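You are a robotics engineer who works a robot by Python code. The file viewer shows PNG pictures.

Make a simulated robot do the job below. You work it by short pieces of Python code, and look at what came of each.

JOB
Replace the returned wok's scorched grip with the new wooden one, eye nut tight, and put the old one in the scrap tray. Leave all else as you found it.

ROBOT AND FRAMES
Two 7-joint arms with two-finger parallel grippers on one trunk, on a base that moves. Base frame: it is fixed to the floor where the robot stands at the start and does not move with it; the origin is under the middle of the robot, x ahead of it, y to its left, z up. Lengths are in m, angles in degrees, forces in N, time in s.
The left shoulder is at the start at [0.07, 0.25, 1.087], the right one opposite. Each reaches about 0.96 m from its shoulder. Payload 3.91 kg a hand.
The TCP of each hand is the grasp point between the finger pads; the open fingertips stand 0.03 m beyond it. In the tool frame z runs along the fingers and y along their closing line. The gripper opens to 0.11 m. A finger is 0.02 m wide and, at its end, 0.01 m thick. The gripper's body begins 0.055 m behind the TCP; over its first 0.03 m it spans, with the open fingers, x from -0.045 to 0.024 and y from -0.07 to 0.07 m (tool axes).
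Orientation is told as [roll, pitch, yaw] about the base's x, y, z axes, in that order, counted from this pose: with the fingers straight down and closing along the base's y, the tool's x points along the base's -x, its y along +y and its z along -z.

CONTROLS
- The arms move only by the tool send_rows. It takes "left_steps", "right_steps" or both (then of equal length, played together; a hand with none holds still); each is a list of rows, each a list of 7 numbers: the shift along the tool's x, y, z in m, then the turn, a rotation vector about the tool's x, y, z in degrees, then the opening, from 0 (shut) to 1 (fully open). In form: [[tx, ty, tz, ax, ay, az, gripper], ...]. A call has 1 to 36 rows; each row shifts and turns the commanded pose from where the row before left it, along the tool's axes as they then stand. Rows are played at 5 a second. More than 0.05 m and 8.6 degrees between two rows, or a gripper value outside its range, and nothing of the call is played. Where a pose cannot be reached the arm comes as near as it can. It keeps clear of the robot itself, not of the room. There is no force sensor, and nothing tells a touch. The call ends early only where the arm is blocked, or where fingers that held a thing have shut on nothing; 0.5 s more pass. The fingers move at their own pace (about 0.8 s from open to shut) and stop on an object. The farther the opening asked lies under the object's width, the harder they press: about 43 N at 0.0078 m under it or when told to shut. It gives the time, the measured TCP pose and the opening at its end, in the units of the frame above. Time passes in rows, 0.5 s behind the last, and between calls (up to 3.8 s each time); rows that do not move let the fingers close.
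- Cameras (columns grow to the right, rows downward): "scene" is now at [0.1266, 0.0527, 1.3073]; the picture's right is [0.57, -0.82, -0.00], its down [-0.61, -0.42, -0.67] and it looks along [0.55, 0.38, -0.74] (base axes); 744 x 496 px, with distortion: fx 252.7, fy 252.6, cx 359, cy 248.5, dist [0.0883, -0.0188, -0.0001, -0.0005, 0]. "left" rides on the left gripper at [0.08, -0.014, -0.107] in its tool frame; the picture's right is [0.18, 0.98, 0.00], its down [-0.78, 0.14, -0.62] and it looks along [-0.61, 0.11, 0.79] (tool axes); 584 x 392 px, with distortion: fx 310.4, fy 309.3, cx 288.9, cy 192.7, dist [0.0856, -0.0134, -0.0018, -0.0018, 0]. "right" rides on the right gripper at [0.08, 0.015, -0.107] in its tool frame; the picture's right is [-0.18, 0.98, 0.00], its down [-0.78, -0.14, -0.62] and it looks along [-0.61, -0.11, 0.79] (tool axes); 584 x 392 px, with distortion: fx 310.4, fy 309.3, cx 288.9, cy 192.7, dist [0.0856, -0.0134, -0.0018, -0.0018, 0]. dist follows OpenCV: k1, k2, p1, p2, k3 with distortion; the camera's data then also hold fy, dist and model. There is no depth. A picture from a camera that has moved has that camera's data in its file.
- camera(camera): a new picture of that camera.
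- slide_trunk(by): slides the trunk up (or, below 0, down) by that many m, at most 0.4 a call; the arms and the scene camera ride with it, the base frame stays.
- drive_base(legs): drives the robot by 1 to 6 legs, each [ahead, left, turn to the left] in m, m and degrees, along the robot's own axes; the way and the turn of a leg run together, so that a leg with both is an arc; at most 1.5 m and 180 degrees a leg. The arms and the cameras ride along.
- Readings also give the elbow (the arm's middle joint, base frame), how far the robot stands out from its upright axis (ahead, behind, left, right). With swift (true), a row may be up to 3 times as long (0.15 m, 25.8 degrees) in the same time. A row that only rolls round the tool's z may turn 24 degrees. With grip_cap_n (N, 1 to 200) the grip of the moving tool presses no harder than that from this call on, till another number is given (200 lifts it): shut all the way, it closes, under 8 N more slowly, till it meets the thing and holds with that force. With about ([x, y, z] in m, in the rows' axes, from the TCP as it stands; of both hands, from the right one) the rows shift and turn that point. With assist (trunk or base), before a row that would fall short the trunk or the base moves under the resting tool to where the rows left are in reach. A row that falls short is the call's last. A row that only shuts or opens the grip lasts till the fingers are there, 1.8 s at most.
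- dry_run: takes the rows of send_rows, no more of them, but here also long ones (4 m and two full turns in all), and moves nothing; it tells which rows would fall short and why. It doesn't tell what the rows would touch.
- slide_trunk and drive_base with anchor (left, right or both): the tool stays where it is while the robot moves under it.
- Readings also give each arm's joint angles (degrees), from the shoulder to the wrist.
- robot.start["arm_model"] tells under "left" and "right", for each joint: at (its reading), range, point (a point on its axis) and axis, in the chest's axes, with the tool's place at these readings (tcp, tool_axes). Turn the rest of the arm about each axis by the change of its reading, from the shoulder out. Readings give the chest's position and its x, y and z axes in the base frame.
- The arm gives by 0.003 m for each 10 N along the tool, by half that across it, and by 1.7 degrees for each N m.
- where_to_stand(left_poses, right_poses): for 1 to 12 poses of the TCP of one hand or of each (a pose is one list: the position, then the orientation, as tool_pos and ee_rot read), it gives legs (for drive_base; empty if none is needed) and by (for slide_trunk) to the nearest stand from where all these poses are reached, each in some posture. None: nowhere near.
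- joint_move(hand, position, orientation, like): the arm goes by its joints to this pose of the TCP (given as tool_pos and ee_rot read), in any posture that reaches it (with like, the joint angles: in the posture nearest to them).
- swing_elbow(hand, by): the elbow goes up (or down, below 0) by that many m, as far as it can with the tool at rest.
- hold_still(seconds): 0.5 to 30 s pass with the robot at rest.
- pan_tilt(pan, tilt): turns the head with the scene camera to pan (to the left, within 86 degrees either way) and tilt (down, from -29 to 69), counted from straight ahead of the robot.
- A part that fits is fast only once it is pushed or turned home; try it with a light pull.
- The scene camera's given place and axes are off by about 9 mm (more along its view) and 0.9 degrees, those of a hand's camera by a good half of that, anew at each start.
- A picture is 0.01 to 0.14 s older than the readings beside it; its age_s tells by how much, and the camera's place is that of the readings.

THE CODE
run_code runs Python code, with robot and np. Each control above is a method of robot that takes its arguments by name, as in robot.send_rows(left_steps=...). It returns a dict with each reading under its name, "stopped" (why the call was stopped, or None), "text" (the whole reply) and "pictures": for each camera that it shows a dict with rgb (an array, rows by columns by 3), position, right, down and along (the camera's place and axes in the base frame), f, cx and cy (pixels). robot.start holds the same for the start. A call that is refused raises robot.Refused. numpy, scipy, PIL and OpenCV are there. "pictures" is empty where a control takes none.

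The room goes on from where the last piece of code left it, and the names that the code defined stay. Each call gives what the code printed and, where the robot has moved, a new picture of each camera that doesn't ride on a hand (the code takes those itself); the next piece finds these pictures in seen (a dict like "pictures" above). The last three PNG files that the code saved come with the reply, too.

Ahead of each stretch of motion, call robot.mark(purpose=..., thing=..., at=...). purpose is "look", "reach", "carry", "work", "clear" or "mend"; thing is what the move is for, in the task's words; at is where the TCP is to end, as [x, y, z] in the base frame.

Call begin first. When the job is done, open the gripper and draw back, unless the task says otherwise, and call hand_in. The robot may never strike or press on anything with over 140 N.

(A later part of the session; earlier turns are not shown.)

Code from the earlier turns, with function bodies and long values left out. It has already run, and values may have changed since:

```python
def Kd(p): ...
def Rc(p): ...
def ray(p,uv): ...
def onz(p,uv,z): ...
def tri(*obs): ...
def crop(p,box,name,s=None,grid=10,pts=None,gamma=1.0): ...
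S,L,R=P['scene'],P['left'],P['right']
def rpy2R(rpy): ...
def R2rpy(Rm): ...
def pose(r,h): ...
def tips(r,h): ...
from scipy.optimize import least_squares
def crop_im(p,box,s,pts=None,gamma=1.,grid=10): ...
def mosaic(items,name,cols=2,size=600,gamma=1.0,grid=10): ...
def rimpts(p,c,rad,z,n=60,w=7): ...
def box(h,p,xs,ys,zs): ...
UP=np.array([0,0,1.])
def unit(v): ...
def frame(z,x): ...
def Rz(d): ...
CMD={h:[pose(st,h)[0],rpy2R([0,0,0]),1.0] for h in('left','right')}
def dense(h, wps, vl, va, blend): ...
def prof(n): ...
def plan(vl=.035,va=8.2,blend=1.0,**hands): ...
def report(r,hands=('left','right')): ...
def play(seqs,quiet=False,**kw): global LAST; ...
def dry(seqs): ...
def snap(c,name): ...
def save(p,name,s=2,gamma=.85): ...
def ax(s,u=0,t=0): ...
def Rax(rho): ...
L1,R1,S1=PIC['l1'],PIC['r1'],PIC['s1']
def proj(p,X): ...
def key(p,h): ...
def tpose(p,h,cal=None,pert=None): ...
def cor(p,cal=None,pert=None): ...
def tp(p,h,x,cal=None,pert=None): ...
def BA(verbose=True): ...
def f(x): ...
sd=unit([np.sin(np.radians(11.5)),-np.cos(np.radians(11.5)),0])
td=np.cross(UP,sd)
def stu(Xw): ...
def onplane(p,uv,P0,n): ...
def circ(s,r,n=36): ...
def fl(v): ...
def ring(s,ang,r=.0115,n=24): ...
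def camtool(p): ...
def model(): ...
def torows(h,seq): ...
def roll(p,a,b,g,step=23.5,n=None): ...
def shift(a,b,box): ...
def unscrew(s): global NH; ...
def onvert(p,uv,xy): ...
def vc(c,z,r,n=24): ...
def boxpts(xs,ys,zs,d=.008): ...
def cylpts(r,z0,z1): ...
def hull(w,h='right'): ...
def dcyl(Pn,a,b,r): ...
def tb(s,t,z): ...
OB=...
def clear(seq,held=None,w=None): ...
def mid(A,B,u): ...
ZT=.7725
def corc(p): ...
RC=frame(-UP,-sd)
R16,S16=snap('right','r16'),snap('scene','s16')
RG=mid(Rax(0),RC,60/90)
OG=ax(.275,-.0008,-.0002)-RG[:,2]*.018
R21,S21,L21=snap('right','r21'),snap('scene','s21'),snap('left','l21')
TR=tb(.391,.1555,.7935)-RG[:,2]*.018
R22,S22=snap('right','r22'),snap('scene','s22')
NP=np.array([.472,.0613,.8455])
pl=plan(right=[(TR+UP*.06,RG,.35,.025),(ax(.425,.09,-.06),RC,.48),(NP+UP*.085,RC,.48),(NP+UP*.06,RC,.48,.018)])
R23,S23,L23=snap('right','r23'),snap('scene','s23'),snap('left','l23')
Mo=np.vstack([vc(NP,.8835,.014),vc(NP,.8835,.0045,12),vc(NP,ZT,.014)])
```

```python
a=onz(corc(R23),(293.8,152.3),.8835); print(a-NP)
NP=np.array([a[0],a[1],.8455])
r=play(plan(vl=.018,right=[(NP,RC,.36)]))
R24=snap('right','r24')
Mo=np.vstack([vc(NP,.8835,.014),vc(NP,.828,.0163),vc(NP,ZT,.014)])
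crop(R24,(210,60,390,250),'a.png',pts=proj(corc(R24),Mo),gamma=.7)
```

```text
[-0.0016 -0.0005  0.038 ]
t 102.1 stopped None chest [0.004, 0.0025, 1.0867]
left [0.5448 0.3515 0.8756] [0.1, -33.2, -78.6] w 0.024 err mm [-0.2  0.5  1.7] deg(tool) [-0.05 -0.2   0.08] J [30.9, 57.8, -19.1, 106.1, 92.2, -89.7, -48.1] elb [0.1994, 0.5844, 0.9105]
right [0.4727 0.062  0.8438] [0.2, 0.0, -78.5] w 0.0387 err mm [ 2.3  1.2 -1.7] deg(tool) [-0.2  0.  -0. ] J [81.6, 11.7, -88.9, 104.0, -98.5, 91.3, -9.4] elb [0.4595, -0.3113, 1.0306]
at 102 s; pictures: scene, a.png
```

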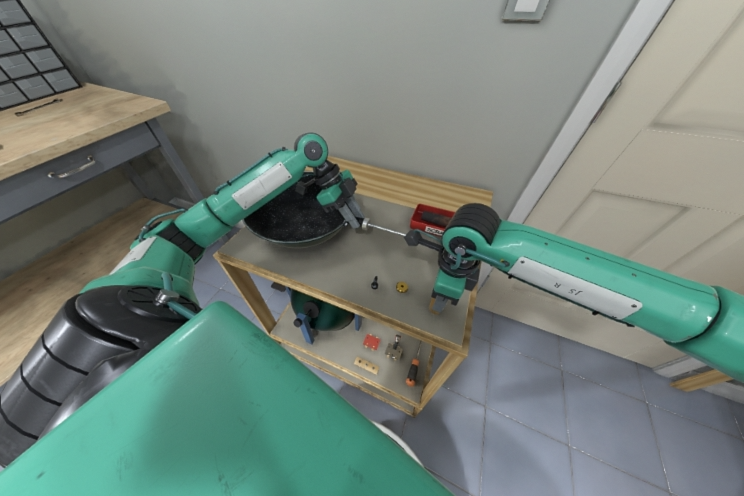

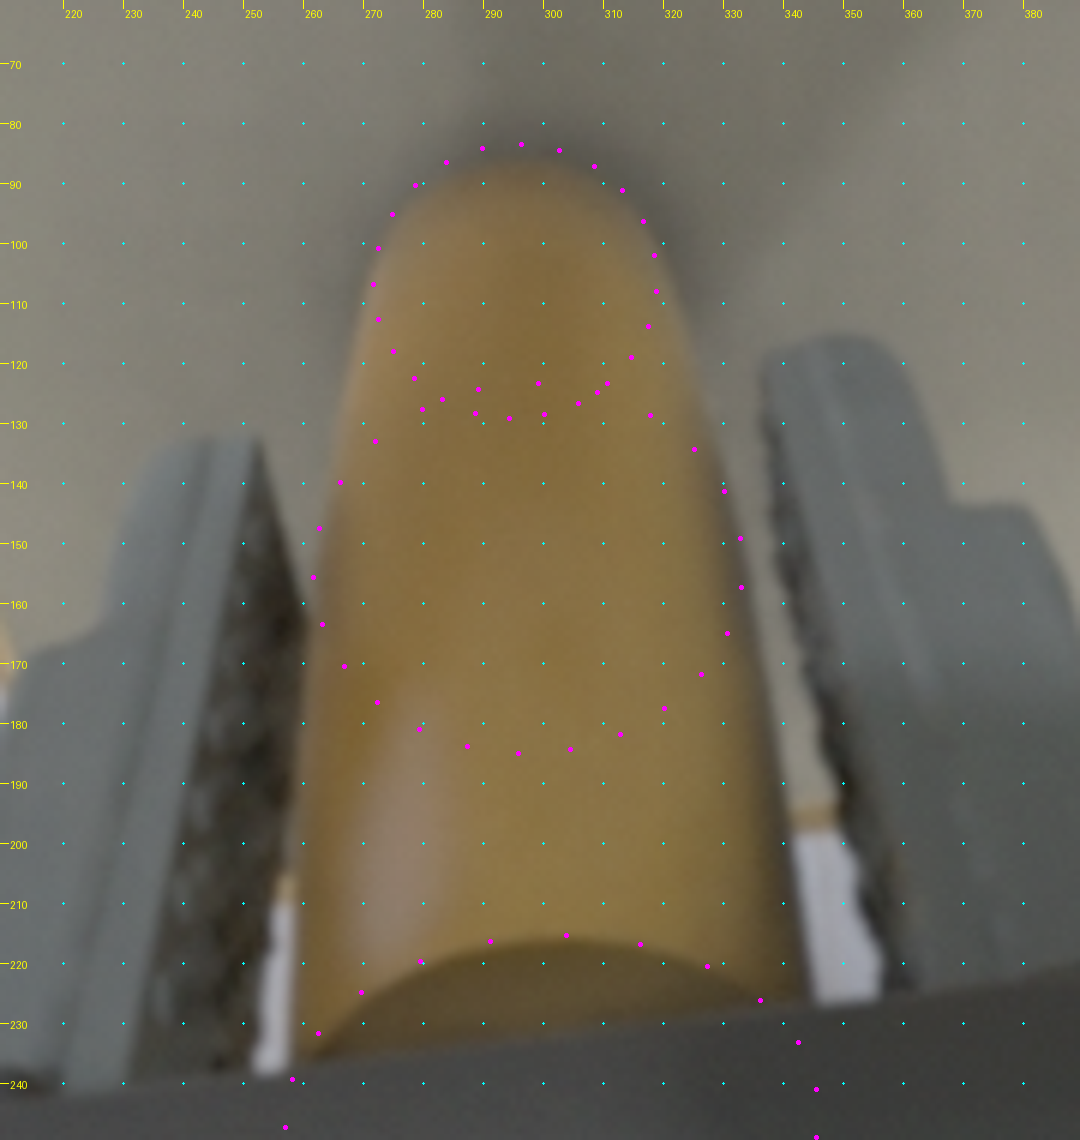

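```python
r=play({'right':[(NP,RC,.31),(NP,RC,0.)]})
R25=snap('right','r25')
del OB['new']; OB['handle']=lambda Q:dcyl(Q,ax(.16),ax(.337),.003)
pre=ax(.431,-.0003,-.0002)
robot.mark(purpose='carry',thing='new wooden grip',at=fl(ax(.286)))
pl=plan(right=[(NP+UP*.025,RC,0.,.015),(ax(.445,.025,-.05),mid(RC,Rax(0),.6),0.),(ax(.443,0,0),Rax(0),0.),(pre,Rax(0),0.,.008)])
clear(pl['right'],held=cylpts(.016,-.038,.073),w=.032)
r=play(pl)
R26,S26,L26=snap('right','r26'),snap('scene','s26'),snap('left','l26')
Mo=np.vstack([circ(.212,.016),circ(.3355,.003,12),circ(.358,.014)])
mosaic([(R26,(235,20,355,140),proj(corc(R26),Mo)),(S26,(390,200,470,280)),(L21,(245,215,285,255)),(L26,(245,215,285,255))],'a.png',gamma=.8,grid=5)
```

```text
t 102.9 stopped None chest [0.004, 0.0026, 1.0867]
left [0.5448 0.3515 0.8756] [0.1, -33.2, -78.6] w 0.024 err mm [-0.2  0.5  1.7] deg(tool) [-0.05 -0.2   0.08] J [30.9, 57.8, -19.1, 106.1, 92.2, -89.7, -48.1] elb [0.1994, 0.5844, 0.9105]
right [0.4726 0.0617 0.8439] [0.1, -0.1, -78.5] w 0.0318 err mm [ 2.2  0.9 -1.6] deg(tool) [-0.1 -0.1 -0. ] J [81.6, 11.7, -88.9, 103.9, -98.3, 91.4, -9.4] elb [0.4595, -0.3113, 1.0306]
{'table': 0.006, 'handle': 0.025, 'wok': 0.197, 'left': 0.164, 'nut': 0.105}
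t 106.6 stopped None chest [0.0043, 0.0023, 1.0867]
left [0.5453 0.3516 0.8756] [0.3, -33.1, -79.1] w 0.024 err mm [0.3 0.6 1.7] deg(tool) [ 0.03 -0.1   0.5 ] J [31.1, 57.7, -19.2, 106.0, 92.2, -89.9, -48.6] elb [0.1974, 0.5873, 0.9098]
right [0.596  0.0945 0.8562] [-36.2, 89.6, -114.7] w 0.0311 err mm [ 0.1 -0.2  1.7] deg(tool) [ 0.   -0.32  0.24] J [43.6, 13.4, -48.5, 77.2, -56.4, 60.1, -78.8] elb [0.3478, -0.326, 0.8107]
at 107 s; pictures: scene, a.png
```

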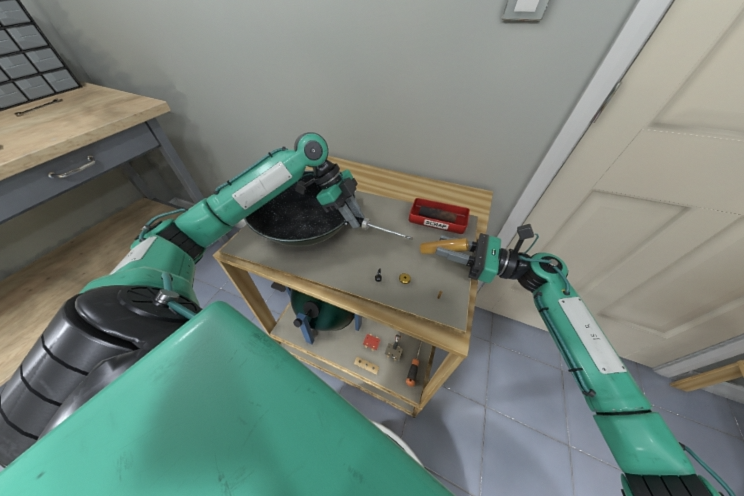

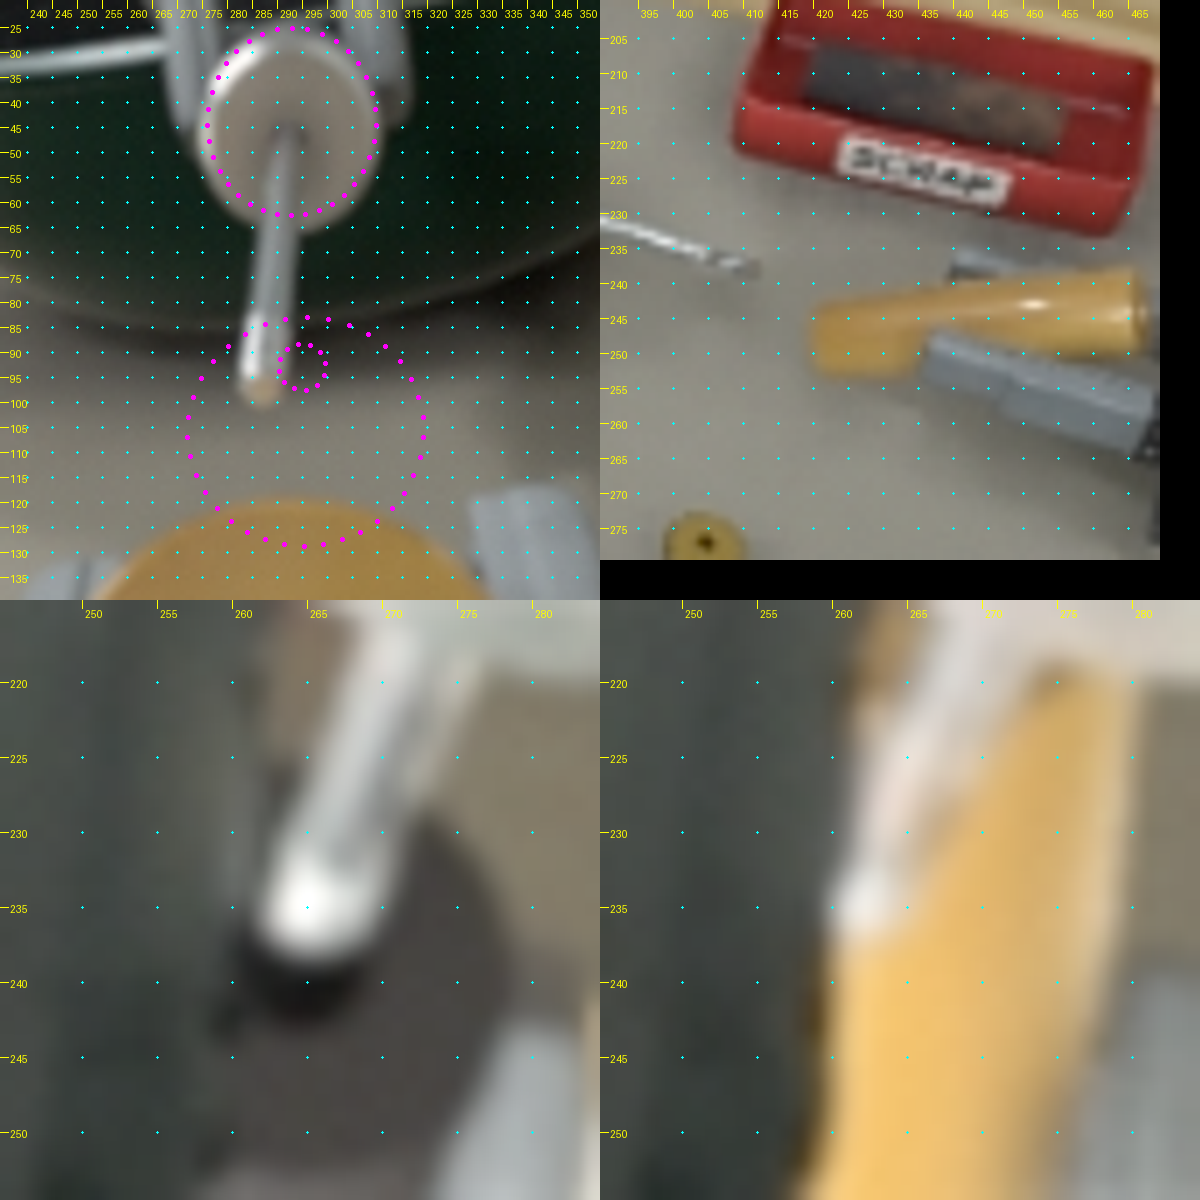

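```python
crop(S26,(200,140,520,380),'a.png',gamma=.8,grid=20)
crop(S22,(200,140,520,380),'b.png',gamma=.8,grid=20)
save(R26,'c.png')
```

```text
at 107 s; pictures: a.png, b.png, c.png
```

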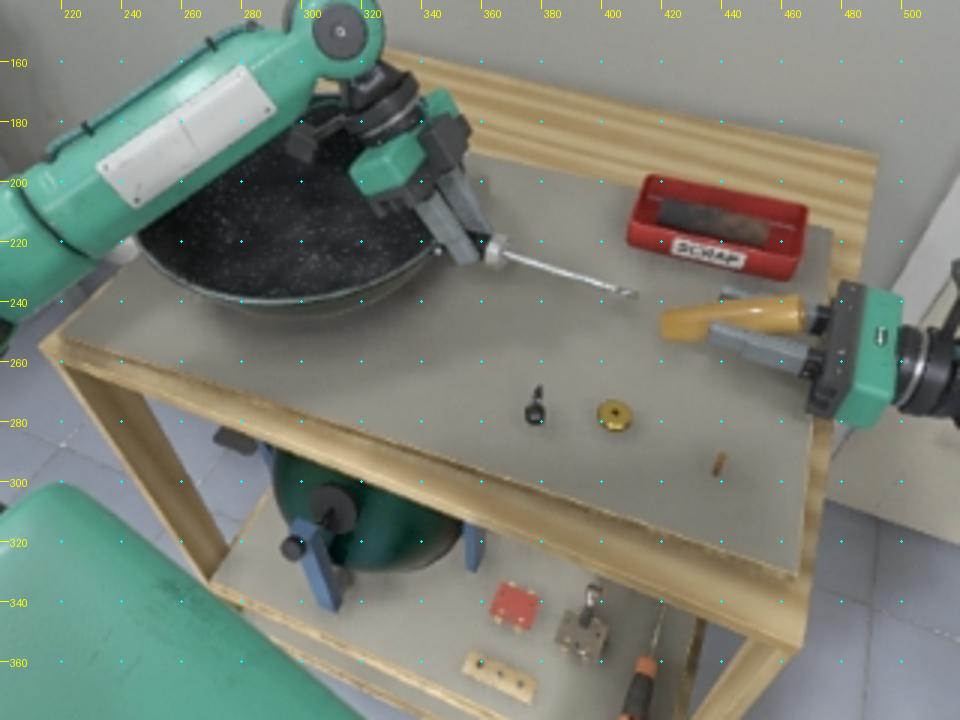

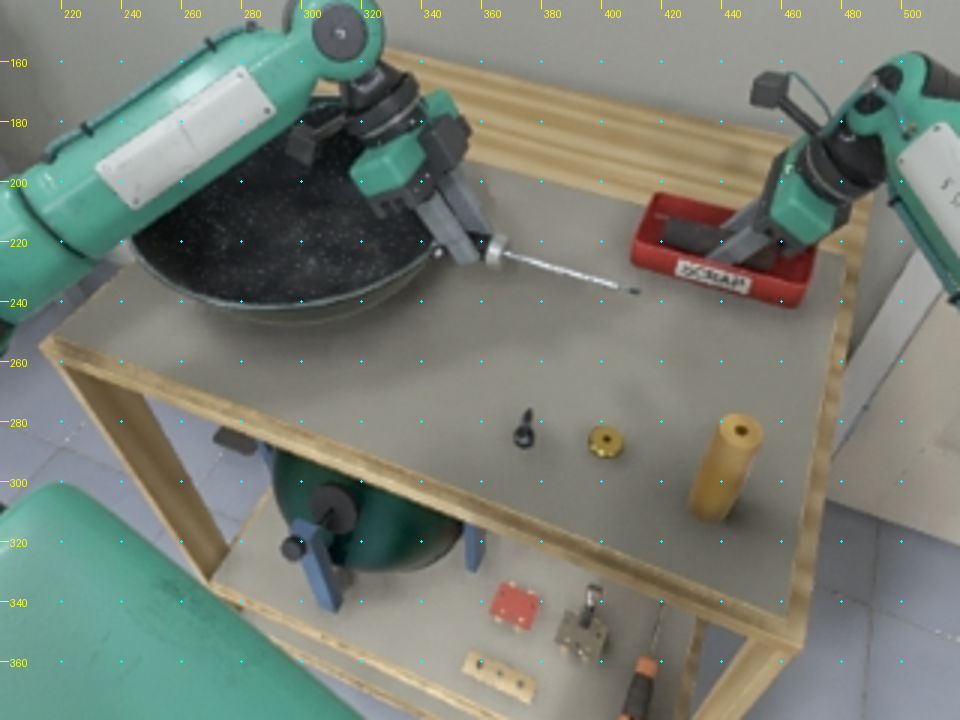

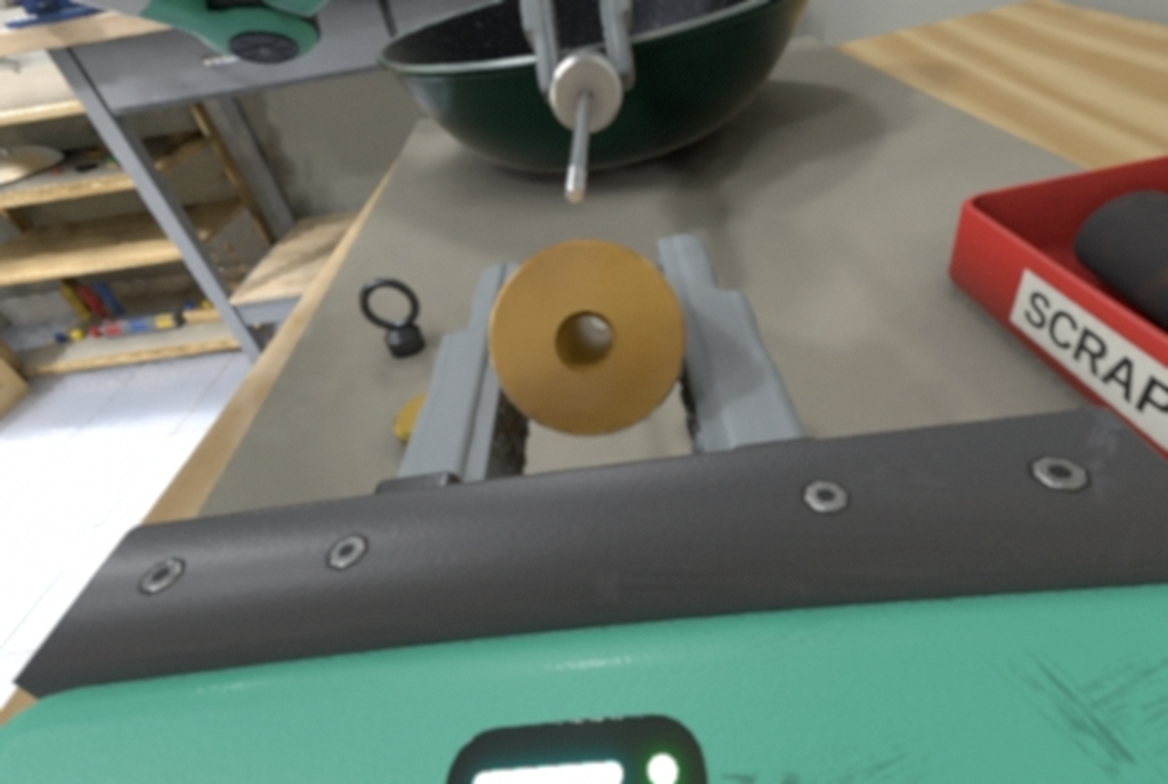

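```python
c26,c22=cor(S26),cor(S22)
for n,a,b,z in [('cap',(401.6,285.6),(404.6,277),ZT+.008),('nut',(374,285),(377.7,277.3),ZT+.008),('FR',(461.5,345.5),(464.7,331.5),ZT),('BR',(480,224),(477,215.5),ZT),('FL',(217.5,251.5),(221,252),ZT),('label',(437,232),(435.7,224),.794),('peg',(436,308.7),(438.5,297),ZT)]:
    A,B=stu(onz(c22,a,z)),stu(onz(c26,b,z)); print(n,A,B,B-A)
mosaic([(R26,(235,110,355,230)),(R26,(250,20,340,110)),(S26,(410,220,475,285)),(S26,(420,275,460,315))],'a.png',gamma=.8,grid=10)
mosaic([(L21,(200,60,400,280)),(L26,(200,60,400,280))],'b.png',gamma=.8,grid=20)
```

```text
cap [ 0.3488 -0.1016 -0.0743] [ 0.3487 -0.0732 -0.0743] [-0.0001  0.0284  0.    ]
nut [ 0.2844 -0.1277 -0.0743] [ 0.2852 -0.1019 -0.0743] [0.0007 0.0259 0.    ]
FR [ 0.5072 -0.1899 -0.0823] [ 0.5098 -0.1558 -0.0823] [0.0026 0.0342 0.    ]
BR [ 0.5041  0.2213 -0.0823] [ 0.4914  0.2593 -0.0823] [-0.0127  0.038   0.    ]
FL [-0.1604 -0.19   -0.0823] [-0.1503 -0.1877 -0.0823] [0.01   0.0023 0.    ]
label [ 0.3903  0.1105 -0.0608] [ 0.3799  0.1433 -0.0608] [-0.0104  0.0328  0.    ]
peg [ 0.4412 -0.1259 -0.0823] [ 0.4408 -0.0918 -0.0823] [-0.0004  0.034   0.    ]
at 107 s; pictures: a.png, b.png
```

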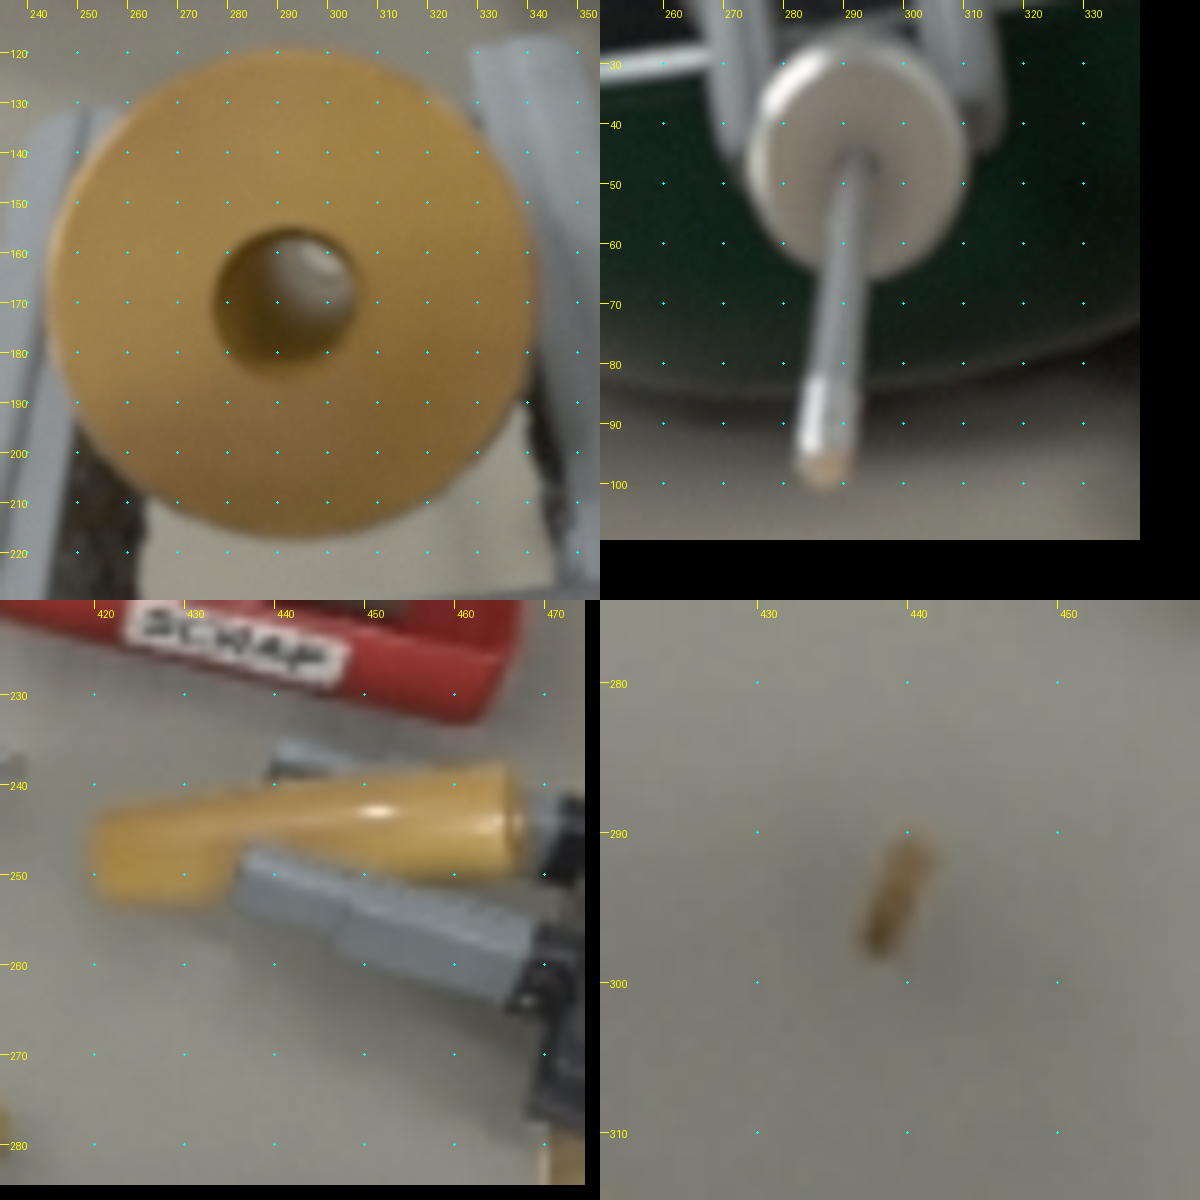

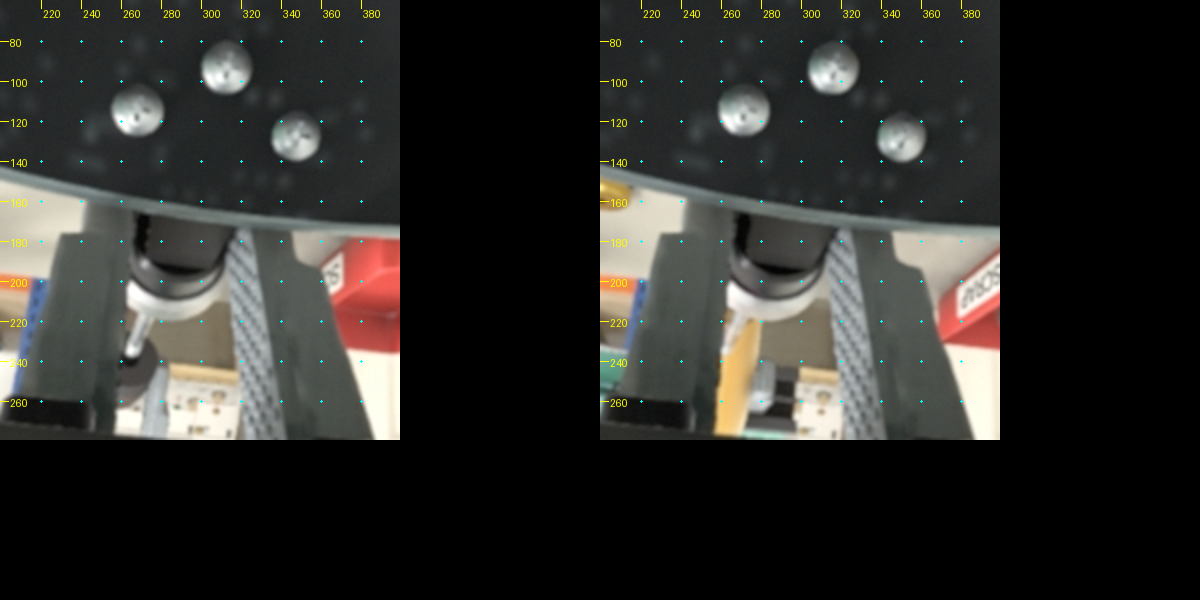

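```python
def toolcam(p):
    q=dict(p); q['cmd']={p['cam']:[np.zeros(3),np.eye(3)]}; return corc(q)
TC=toolcam(R26); print(TC['position'])
from scipy.ndimage import map_coordinates, gaussian_filter
def edgecirc(p,c,r,w=4,chan=None,n=72,sign=0,angs=None):
    g=p['rgb'].astype(float); g=g.mean(2) if chan is None else chan(g); g=gaussian_filter(g,.6); out=[]
    for a in (np.linspace(0,2*np.pi,n,endpoint=False) if angs is None else np.radians(angs)):
        rr=np.arange(r-w,r+w,.1); v=map_coordinates(g,[c[1]+rr*np.sin(a),c[0]+rr*np.cos(a)],order=3); d=np.gradient(v); d=np.abs(d) if sign==0 else d*sign
        k=rr[d.argmax()]; out.append([c[0]+k*np.cos(a),c[1]+k*np.sin(a)])
    return np.array(out)
def fitc(pts):
    s=least_squares(lambda x:np.linalg.norm(pts-x[:2],axis=1)-x[2],[*pts.mean(0),10],loss='soft_l1',f_scale=.3); return s.x
eo=edgecirc(R26,(292.8,168.2),49,chan=lambda g:g[...,0]-g[...,2],sign=-1); ei=edgecirc(R26,(291.7,170),14.8,w=3,chan=lambda g:g[...,0],sign=1)
print(fitc(eo),fitc(ei))
e23=edgecirc(R23,(293.8,151),28,w=5,chan=lambda g:g[...,0]-g[...,2],sign=-1,angs=np.arange(20,140,5)); print('top r',fitc(np.array([onz(corc(R23),uv,.8835)[:2]*1000 for uv in e23])), np.mean([np.linalg.norm(onz(corc(R23),uv,.8835)[:2]-NP[:2]) for uv in e23]))
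co=fitc(eo); o,v=ray(TC,fitc(ei)[:2])
for rr in (.0137,.014,.0143): print(o+v*rr*310/co[2])
pS,RS=CMD['right'][:2]
for uv in [(465.8,244),(420.3,248)]: print('scene',RS.T@(onplane(S26,uv,pS,RS[:,1])-pS))
mosaic([(R26,(272,150,312,190),ei),(R26,(235,110,355,230),eo)],'a.png',gamma=.8,grid=5)
```

```text
[ 0.0742  0.0089 -0.1047]
[292.9394 168.0961  48.9512] [291.8016 168.8614  14.2508]
top r [470.3979  60.8577  13.6503] 0.013639428282851876
[ 0.0267  0.0015 -0.0325]
[ 0.0256  0.0013 -0.0309]
[ 0.0246  0.0011 -0.0293]
scene [ 0.027   0.     -0.0285]
scene [-0.0297  0.      0.0676]
at 107 s; pictures: a.png
```

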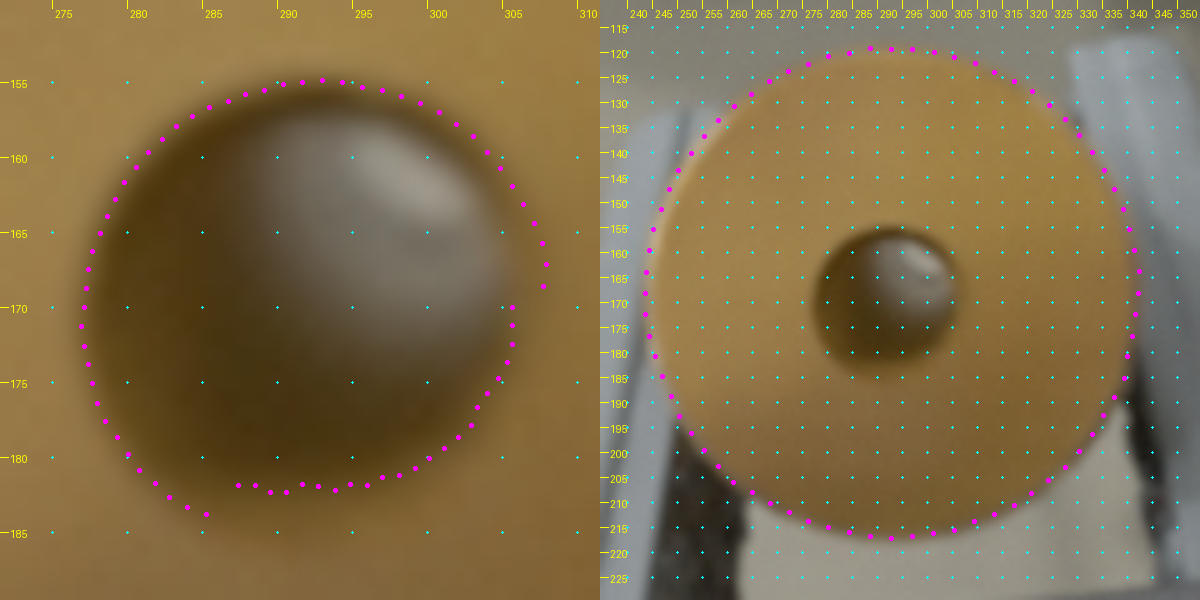

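```python
print(proj(TC,[[.026,0,-.031],[-.0297,0,.0676],[-.0297,0,.065]]))
o,v=ray(TC,(292.5,168.6)); A=o+v*.0140*310/co[2]
o,v=ray(TC,(302.4,157.8)); ts=np.linspace(.15,.25,1000); B=o+v*ts[np.argmin(abs(np.linalg.norm(o+np.outer(ts,v)-A,axis=1)-.111))]
print(A,B,np.degrees(np.arctan2(A[0]-B[0],B[2]-A[2])),np.degrees(np.arcsin((B[1]-A[1])/.111)))
def ons(c,uv,s):
    o,v=ray(c,uv); return o+v*((ax(s)-o)@sd)/(v@sd)
c=corc(R26)
print('tip',stu(ons(c,(286.6,96.5),.3355)),'root',stu(ons(c,(292,47.3),.212)))
print('tip read',stu(ons(cor(R26),(286.6,96.5),.3355)),stu(camtool(R26)))
print('tip tri',stu(tri((c,(286.6,96.5)),(c26,(411.5,238)))[0]))
print(shift(S22,S26,(362,214,385,234)),shift(S22,S26,(395,229,409,241)),shift(S22,S26,(330,290,400,350)))
mosaic([(S22,(355,205,420,270)),(S26,(355,205,420,270))],'a.png',gamma=.8,grid=5)
```

```text
[[287.0323 168.6288]
 [302.9069 154.8033]
 [303.0536 156.9291]]
[ 0.0257  0.0015 -0.0309] [-0.0302 -0.0005  0.065 ] 30.255994313753156 -1.0428211892578845
tip [ 0.3355 -0.0058 -0.0013] root [ 0.212  -0.0012 -0.0021]
tip read [ 0.3355 -0.0057 -0.0002] [0.4307 0.0018 0.0015]
tip tri [ 0.3364 -0.0051 -0.0002]
[-0.4   0.24  0.93] [-0.03  0.85  0.92] [ 0.27 -0.21  0.94]
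at 107 s; pictures: a.png
```

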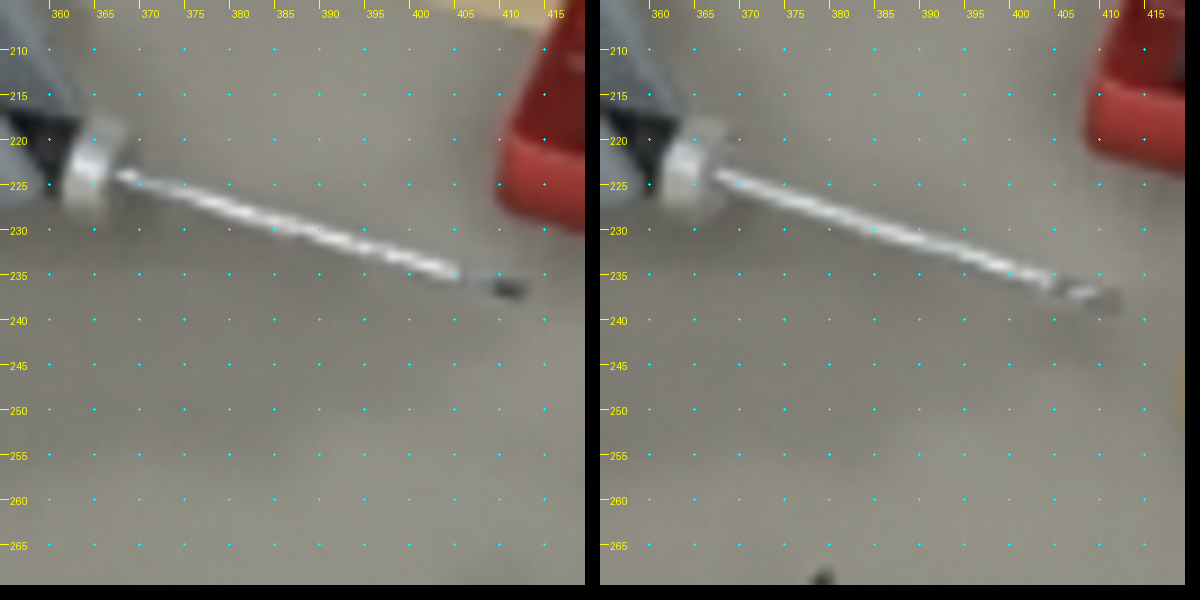

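```python
A=np.array([.0257,.001,-.031]); B=np.array([-.030,-.0005,.065])
G=frame(B-A,[1,0,0])
tip=ax(.336,-.0005,-.0056); rd=unit(tip-ax(.212,-.0005,-.0012))
RI=frame(-rd,UP)@Rz(180)@G.T
def gp(d,off=0): return tip+rd*d-RI@B+off
Rt=RI@Rz(-180)
pl=plan(right=[(pre+(gp(.02)-pre)*u,mid(Rax(0),Rt,u)@Rz(180*u),0.) for u in (.25,.5,.75,1)])
HG=A+cylpts(.016,0,.111)@G.T
OB['nut']=lambda Q:dcyl(Q,tb(.285,-.104,ZT),tb(.285,-.104,ZT+.041),.013)
OB['peg']=lambda Q:dcyl(Q,tb(.44,-.095,ZT),tb(.44,-.095,ZT+.032),.005)
clear(pl['right'],held=HG,w=.032); dry({'right':pl['right']+[(gp(-.128),RI,0.)]})
robot.mark(purpose='mend',thing='new wooden grip',at=fl(gp(.02)))
r=play(pl)
R27,S27,L27=snap('right','r27'),snap('scene','s27'),snap('left','l27')
mosaic([(R27,(272,150,312,190)),(S27,(390,200,470,280)),(L21,(245,215,285,255)),(L27,(245,215,285,255))],'a.png',gamma=.9,grid=5)
```

```text
{'table': 0.029, 'handle': 0.017, 'wok': 0.193, 'left': 0.16, 'nut': 0.095, 'peg': 0.061}
25 every row is in reach
t 111.8 stopped None chest [0.0045, 0.0023, 1.0867]
left [0.5452 0.3515 0.8756] [0.3, -33.1, -79.0] w 0.024 err mm [0.2 0.5 1.7] deg(tool) [-0.03 -0.1   0.42] J [31.0, 57.8, -19.2, 106.0, 92.2, -89.8, -48.6] elb [0.1974, 0.5873, 0.9098]
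right [0.5892 0.0968 0.8599] [1.4, -60.0, 98.8] w 0.0311 err mm [ 2.   0.1 -1.1] deg(tool) [ 0.07 -0.13  0.33] J [83.5, 22.4, -99.9, 86.4, -39.1, 36.9, 110.9] elb [0.4434, -0.3829, 1.0413]
at 112 s; pictures: scene, a.png
```

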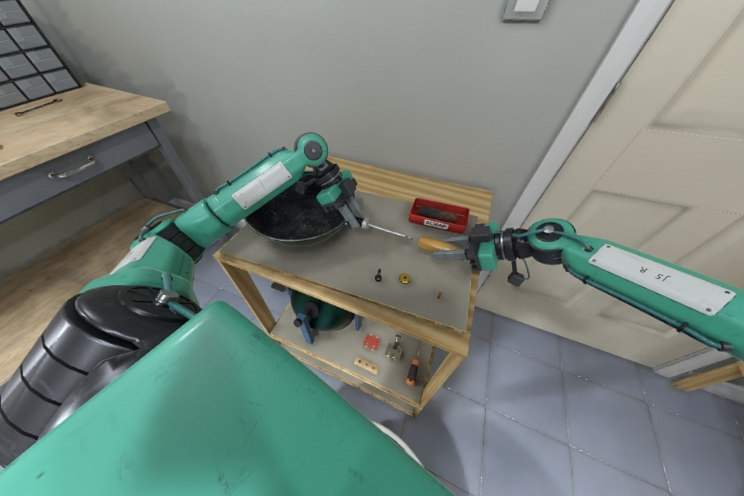

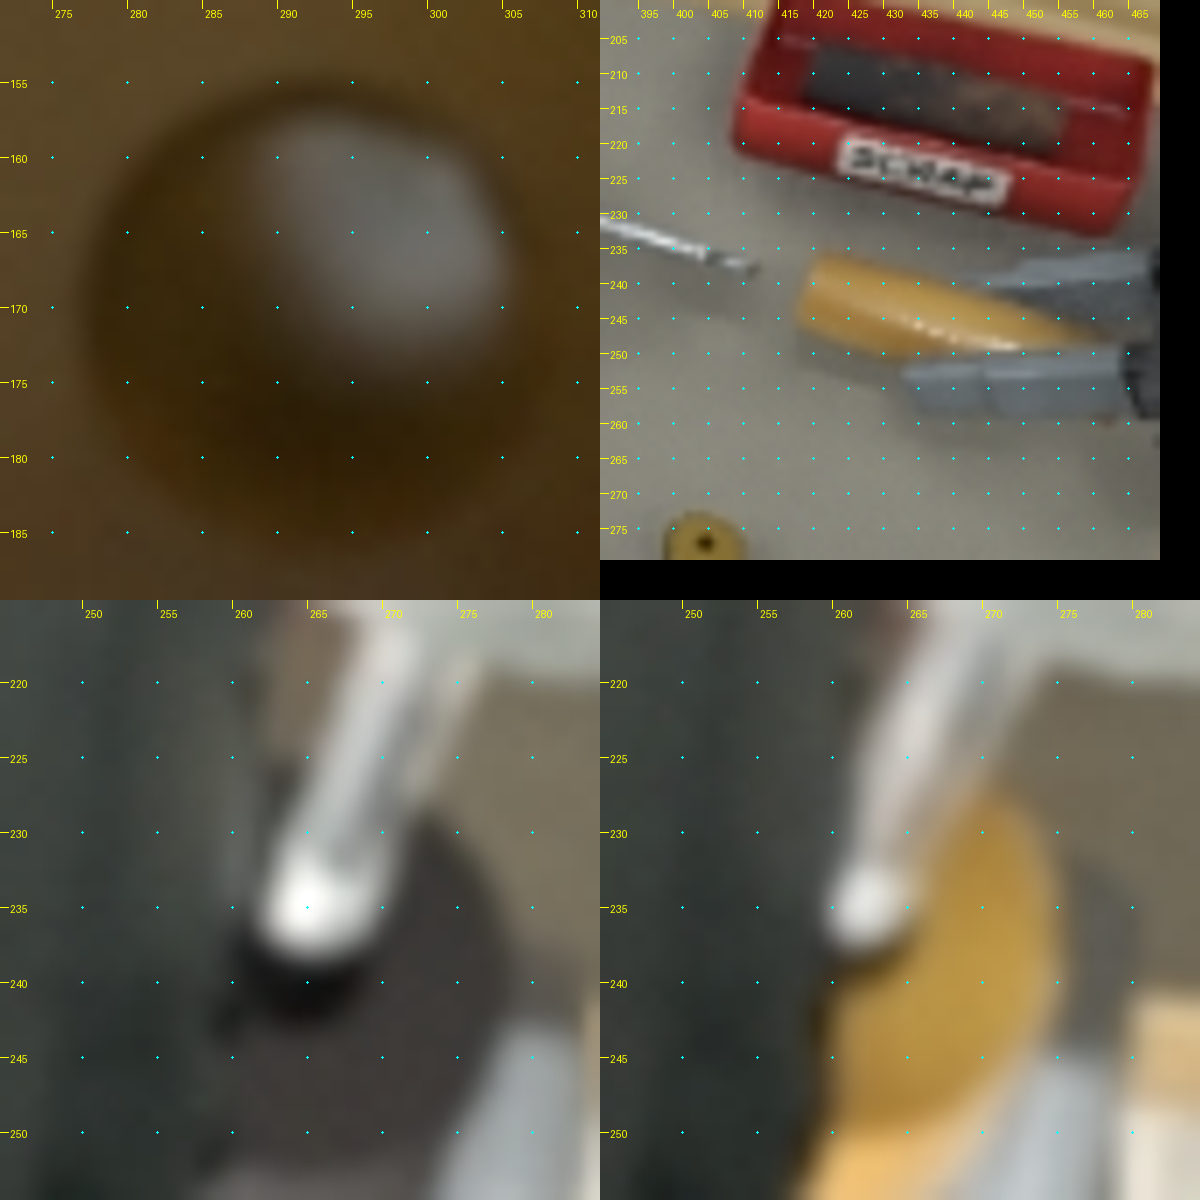

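```python
cl=cor(L27)
print(proj(cl,[tip,tip+rd*.017,tip+rd*.004,tip+UP*.001,tip+td*.001]))
off=UP*.0012-td*.0004
robot.mark(purpose='carry',thing='new wooden grip',at=fl(gp(-.123)))
r=play(plan(vl=.006,right=[(gp(.007,off),RI,0.)]))
R28,S28,L28=snap('right','r28'),snap('scene','s28'),snap('left','l28')
mosaic([(R28,(272,150,312,190)),(S28,(395,220,435,260)),(L27,(245,215,285,255)),(L28,(245,215,285,255))],'a.png',gamma=.9,grid=5)
```

```text
[[259.6099 232.8107]
 [258.1309 236.0505]
 [259.2477 233.6042]
 [259.4776 233.8623]
 [260.6771 232.9332]]
t 112.8 stopped None chest [0.0045, 0.0023, 1.0867]
left [0.5452 0.3515 0.8756] [0.3, -33.1, -79.0] w 0.024 err mm [0.2 0.5 1.7] deg(tool) [-0.03 -0.1   0.42] J [31.0, 57.8, -19.2, 106.0, 92.2, -89.8, -48.6] elb [0.1974, 0.5873, 0.9098]
right [0.5858 0.1102 0.8604] [1.2, -59.9, 99.1] w 0.0311 err mm [ 1.2  0.7 -1.8] deg(tool) [ 0.01 -0.02  0.18] J [83.8, 21.0, -100.2, 86.1, -39.3, 36.0, 111.6] elb [0.4472, -0.3752, 1.0461]
at 113 s; pictures: scene, a.png
```

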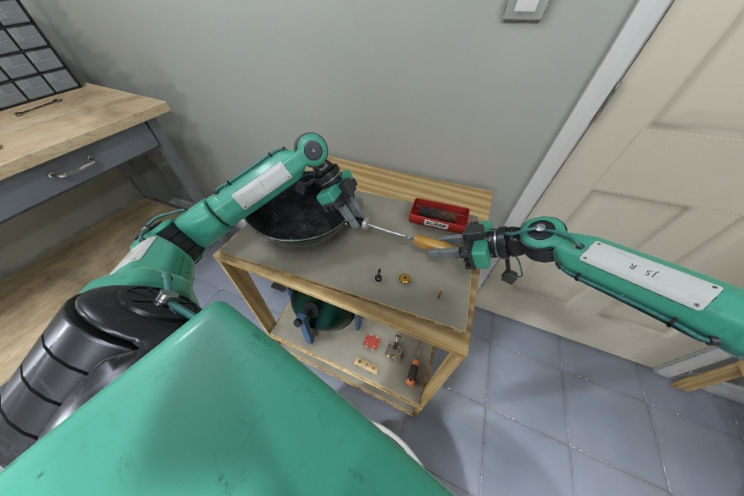

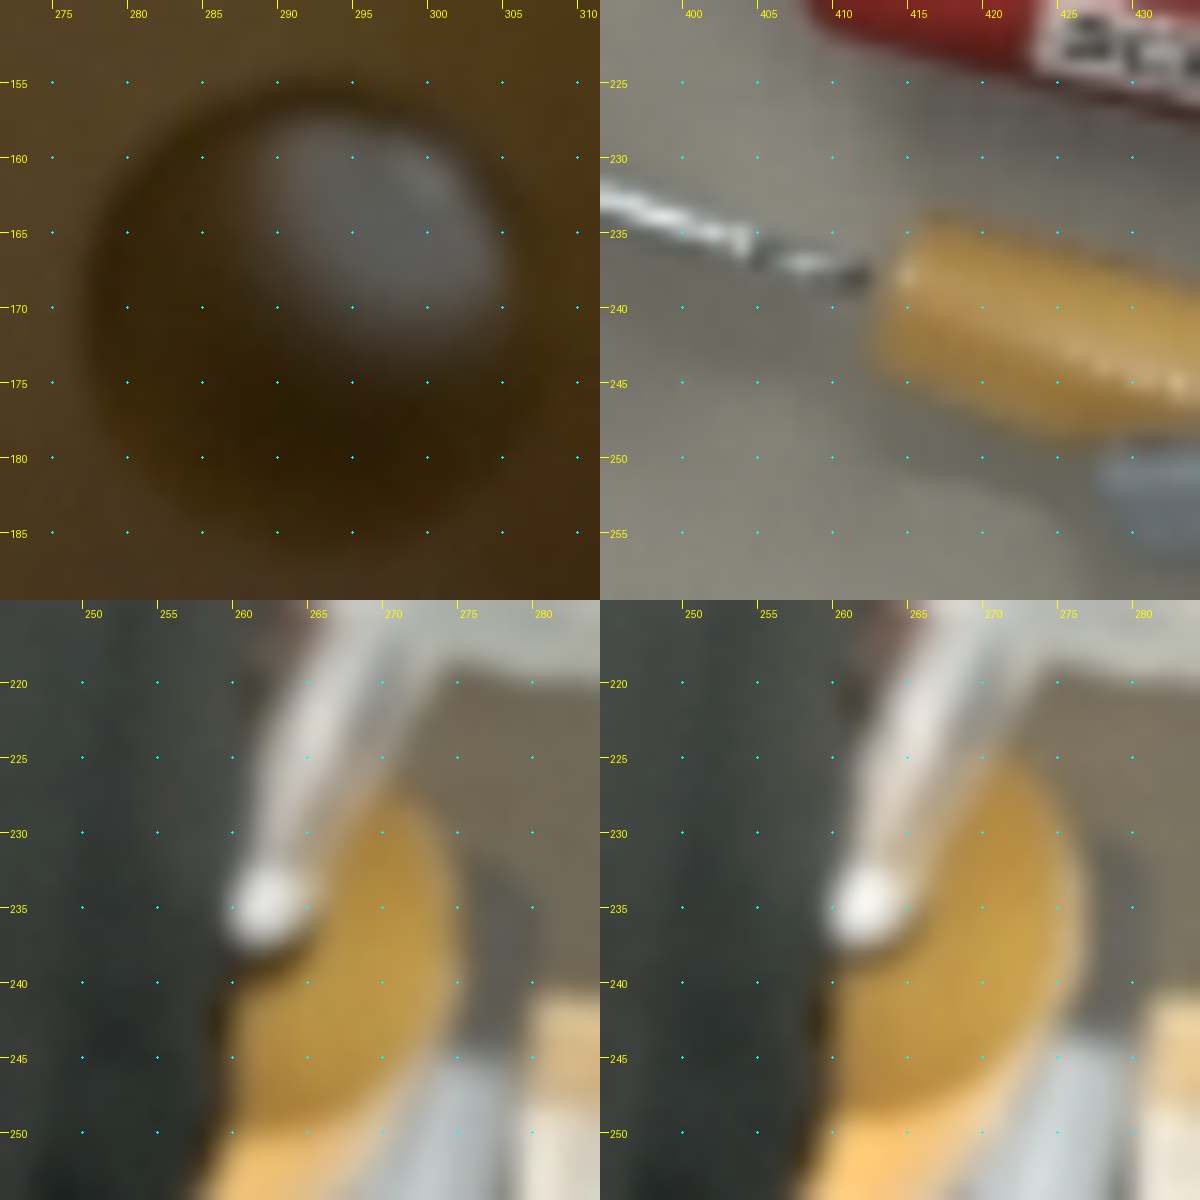

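```python
off=UP*.0016-td*.0006
r=play({'right':[(gp(d,off),RI,0.) for d in (.004,.001,-.003,-.008,-.014)]})
R29,S29,L29=snap('right','r29'),snap('scene','s29'),snap('left','l29')
print(shift(R28,R29,(245,125,340,212)),shift(L28,L29,(250,80,365,140)))
mosaic([(R29,(235,110,355,230)),(S29,(360,190,480,310)),(L29,(235,205,295,265))],'a.png',gamma=.9,grid=10)
```

```text
t 114.4 stopped None chest [0.0045, 0.0024, 1.0867]
left [0.5452 0.3515 0.8756] [0.3, -33.1, -79.0] w 0.024 err mm [0.2 0.5 1.7] deg(tool) [-0.03 -0.1   0.42] J [31.0, 57.8, -19.2, 106.0, 92.2, -89.8, -48.5] elb [0.1974, 0.5873, 0.9098]
right [0.5815 0.132  0.8623] [1.1, -60.0, 99.2] w 0.0311 err mm [ 0.5  1.8 -0.3] deg(tool) [ 0.03 -0.12  0.13] J [84.1, 18.5, -100.7, 85.2, -39.5, 34.6, 112.9] elb [0.4563, -0.3601, 1.045]
[0.08 0.19 0.97] [ 0.02 -0.04  1.  ]
at 114 s; pictures: scene, a.png
```

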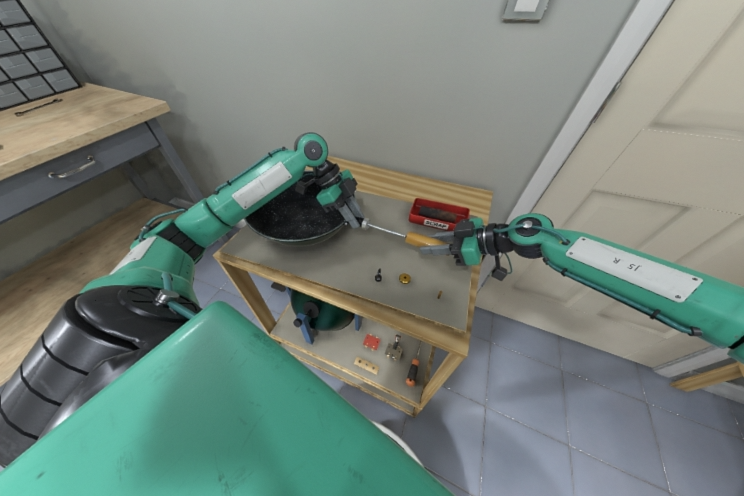

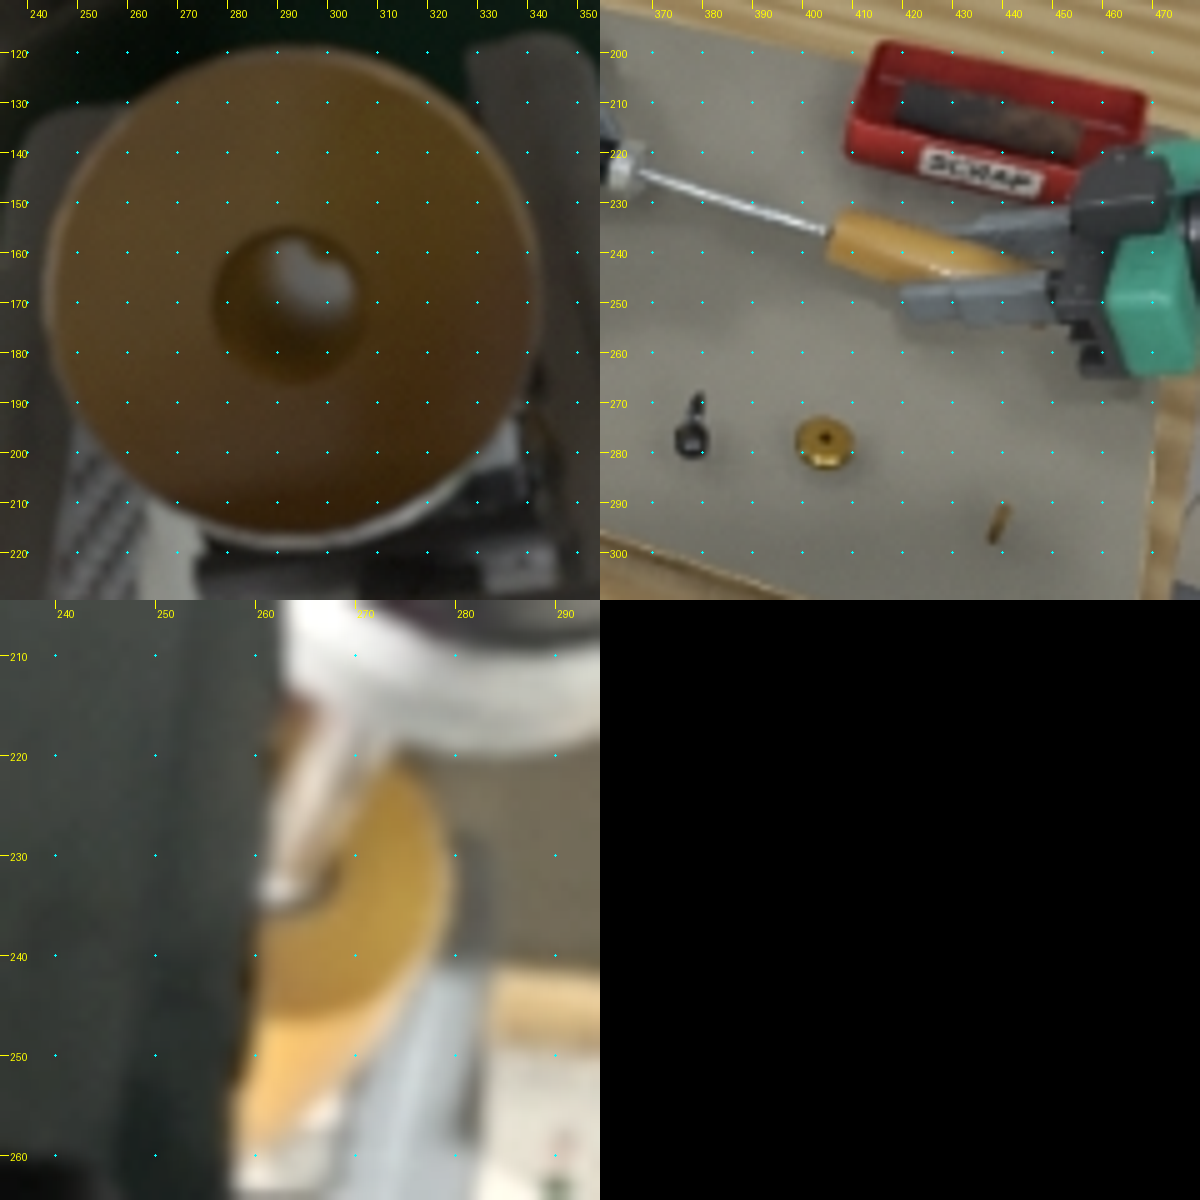

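```python
robot.mark(purpose='work',thing='new wooden grip',at=fl(gp(-.1235)))
off2=UP*.0012-td*.0006
pl=plan(vl=.016,right=[(gp(-.112,off2),RI,0.),(gp(-.1235,off2),RI,0.,.005)])
clear(pl['right'],w=.032)
r=play(pl)
R30,S30,L30=snap('right','r30'),snap('scene','s30'),snap('left','l30')
print(shift(L28,L30,(250,80,365,140)))
mosaic([(R30,(235,110,355,230)),(S30,(340,180,460,300)),(S30,(350,205,390,245)),(S16,(350,205,390,245))],'a.png',gamma=.8,grid=10)
```

```text
{'table': 0.046, 'handle': 0.007, 'wok': 0.092, 'left': 0.058, 'nut': 0.065, 'peg': 0.053}
t 117.0 stopped None chest [0.0045, 0.0027, 1.0867]
left [0.5448 0.3517 0.876 ] [0.3, -33.2, -79.1] w 0.024 err mm [-0.2  0.7  2.1] deg(tool) [ 0.03 -0.2   0.5 ] J [31.0, 57.8, -19.1, 106.1, 92.3, -89.8, -48.5] elb [0.1974, 0.5873, 0.9098]
right [0.565  0.2379 0.8618] [1.1, -59.9, 99.1] w 0.0311 err mm [ 2.  -0.3 -0.4] deg(tool) [ 0.11 -0.02  0.18] J [85.0, 4.8, -102.6, 77.3, -39.4, 29.7, 117.4] elb [0.4709, -0.2639, 1.0483]
[ 0.07 -0.11  1.  ]
at 117 s; pictures: scene, a.png
```

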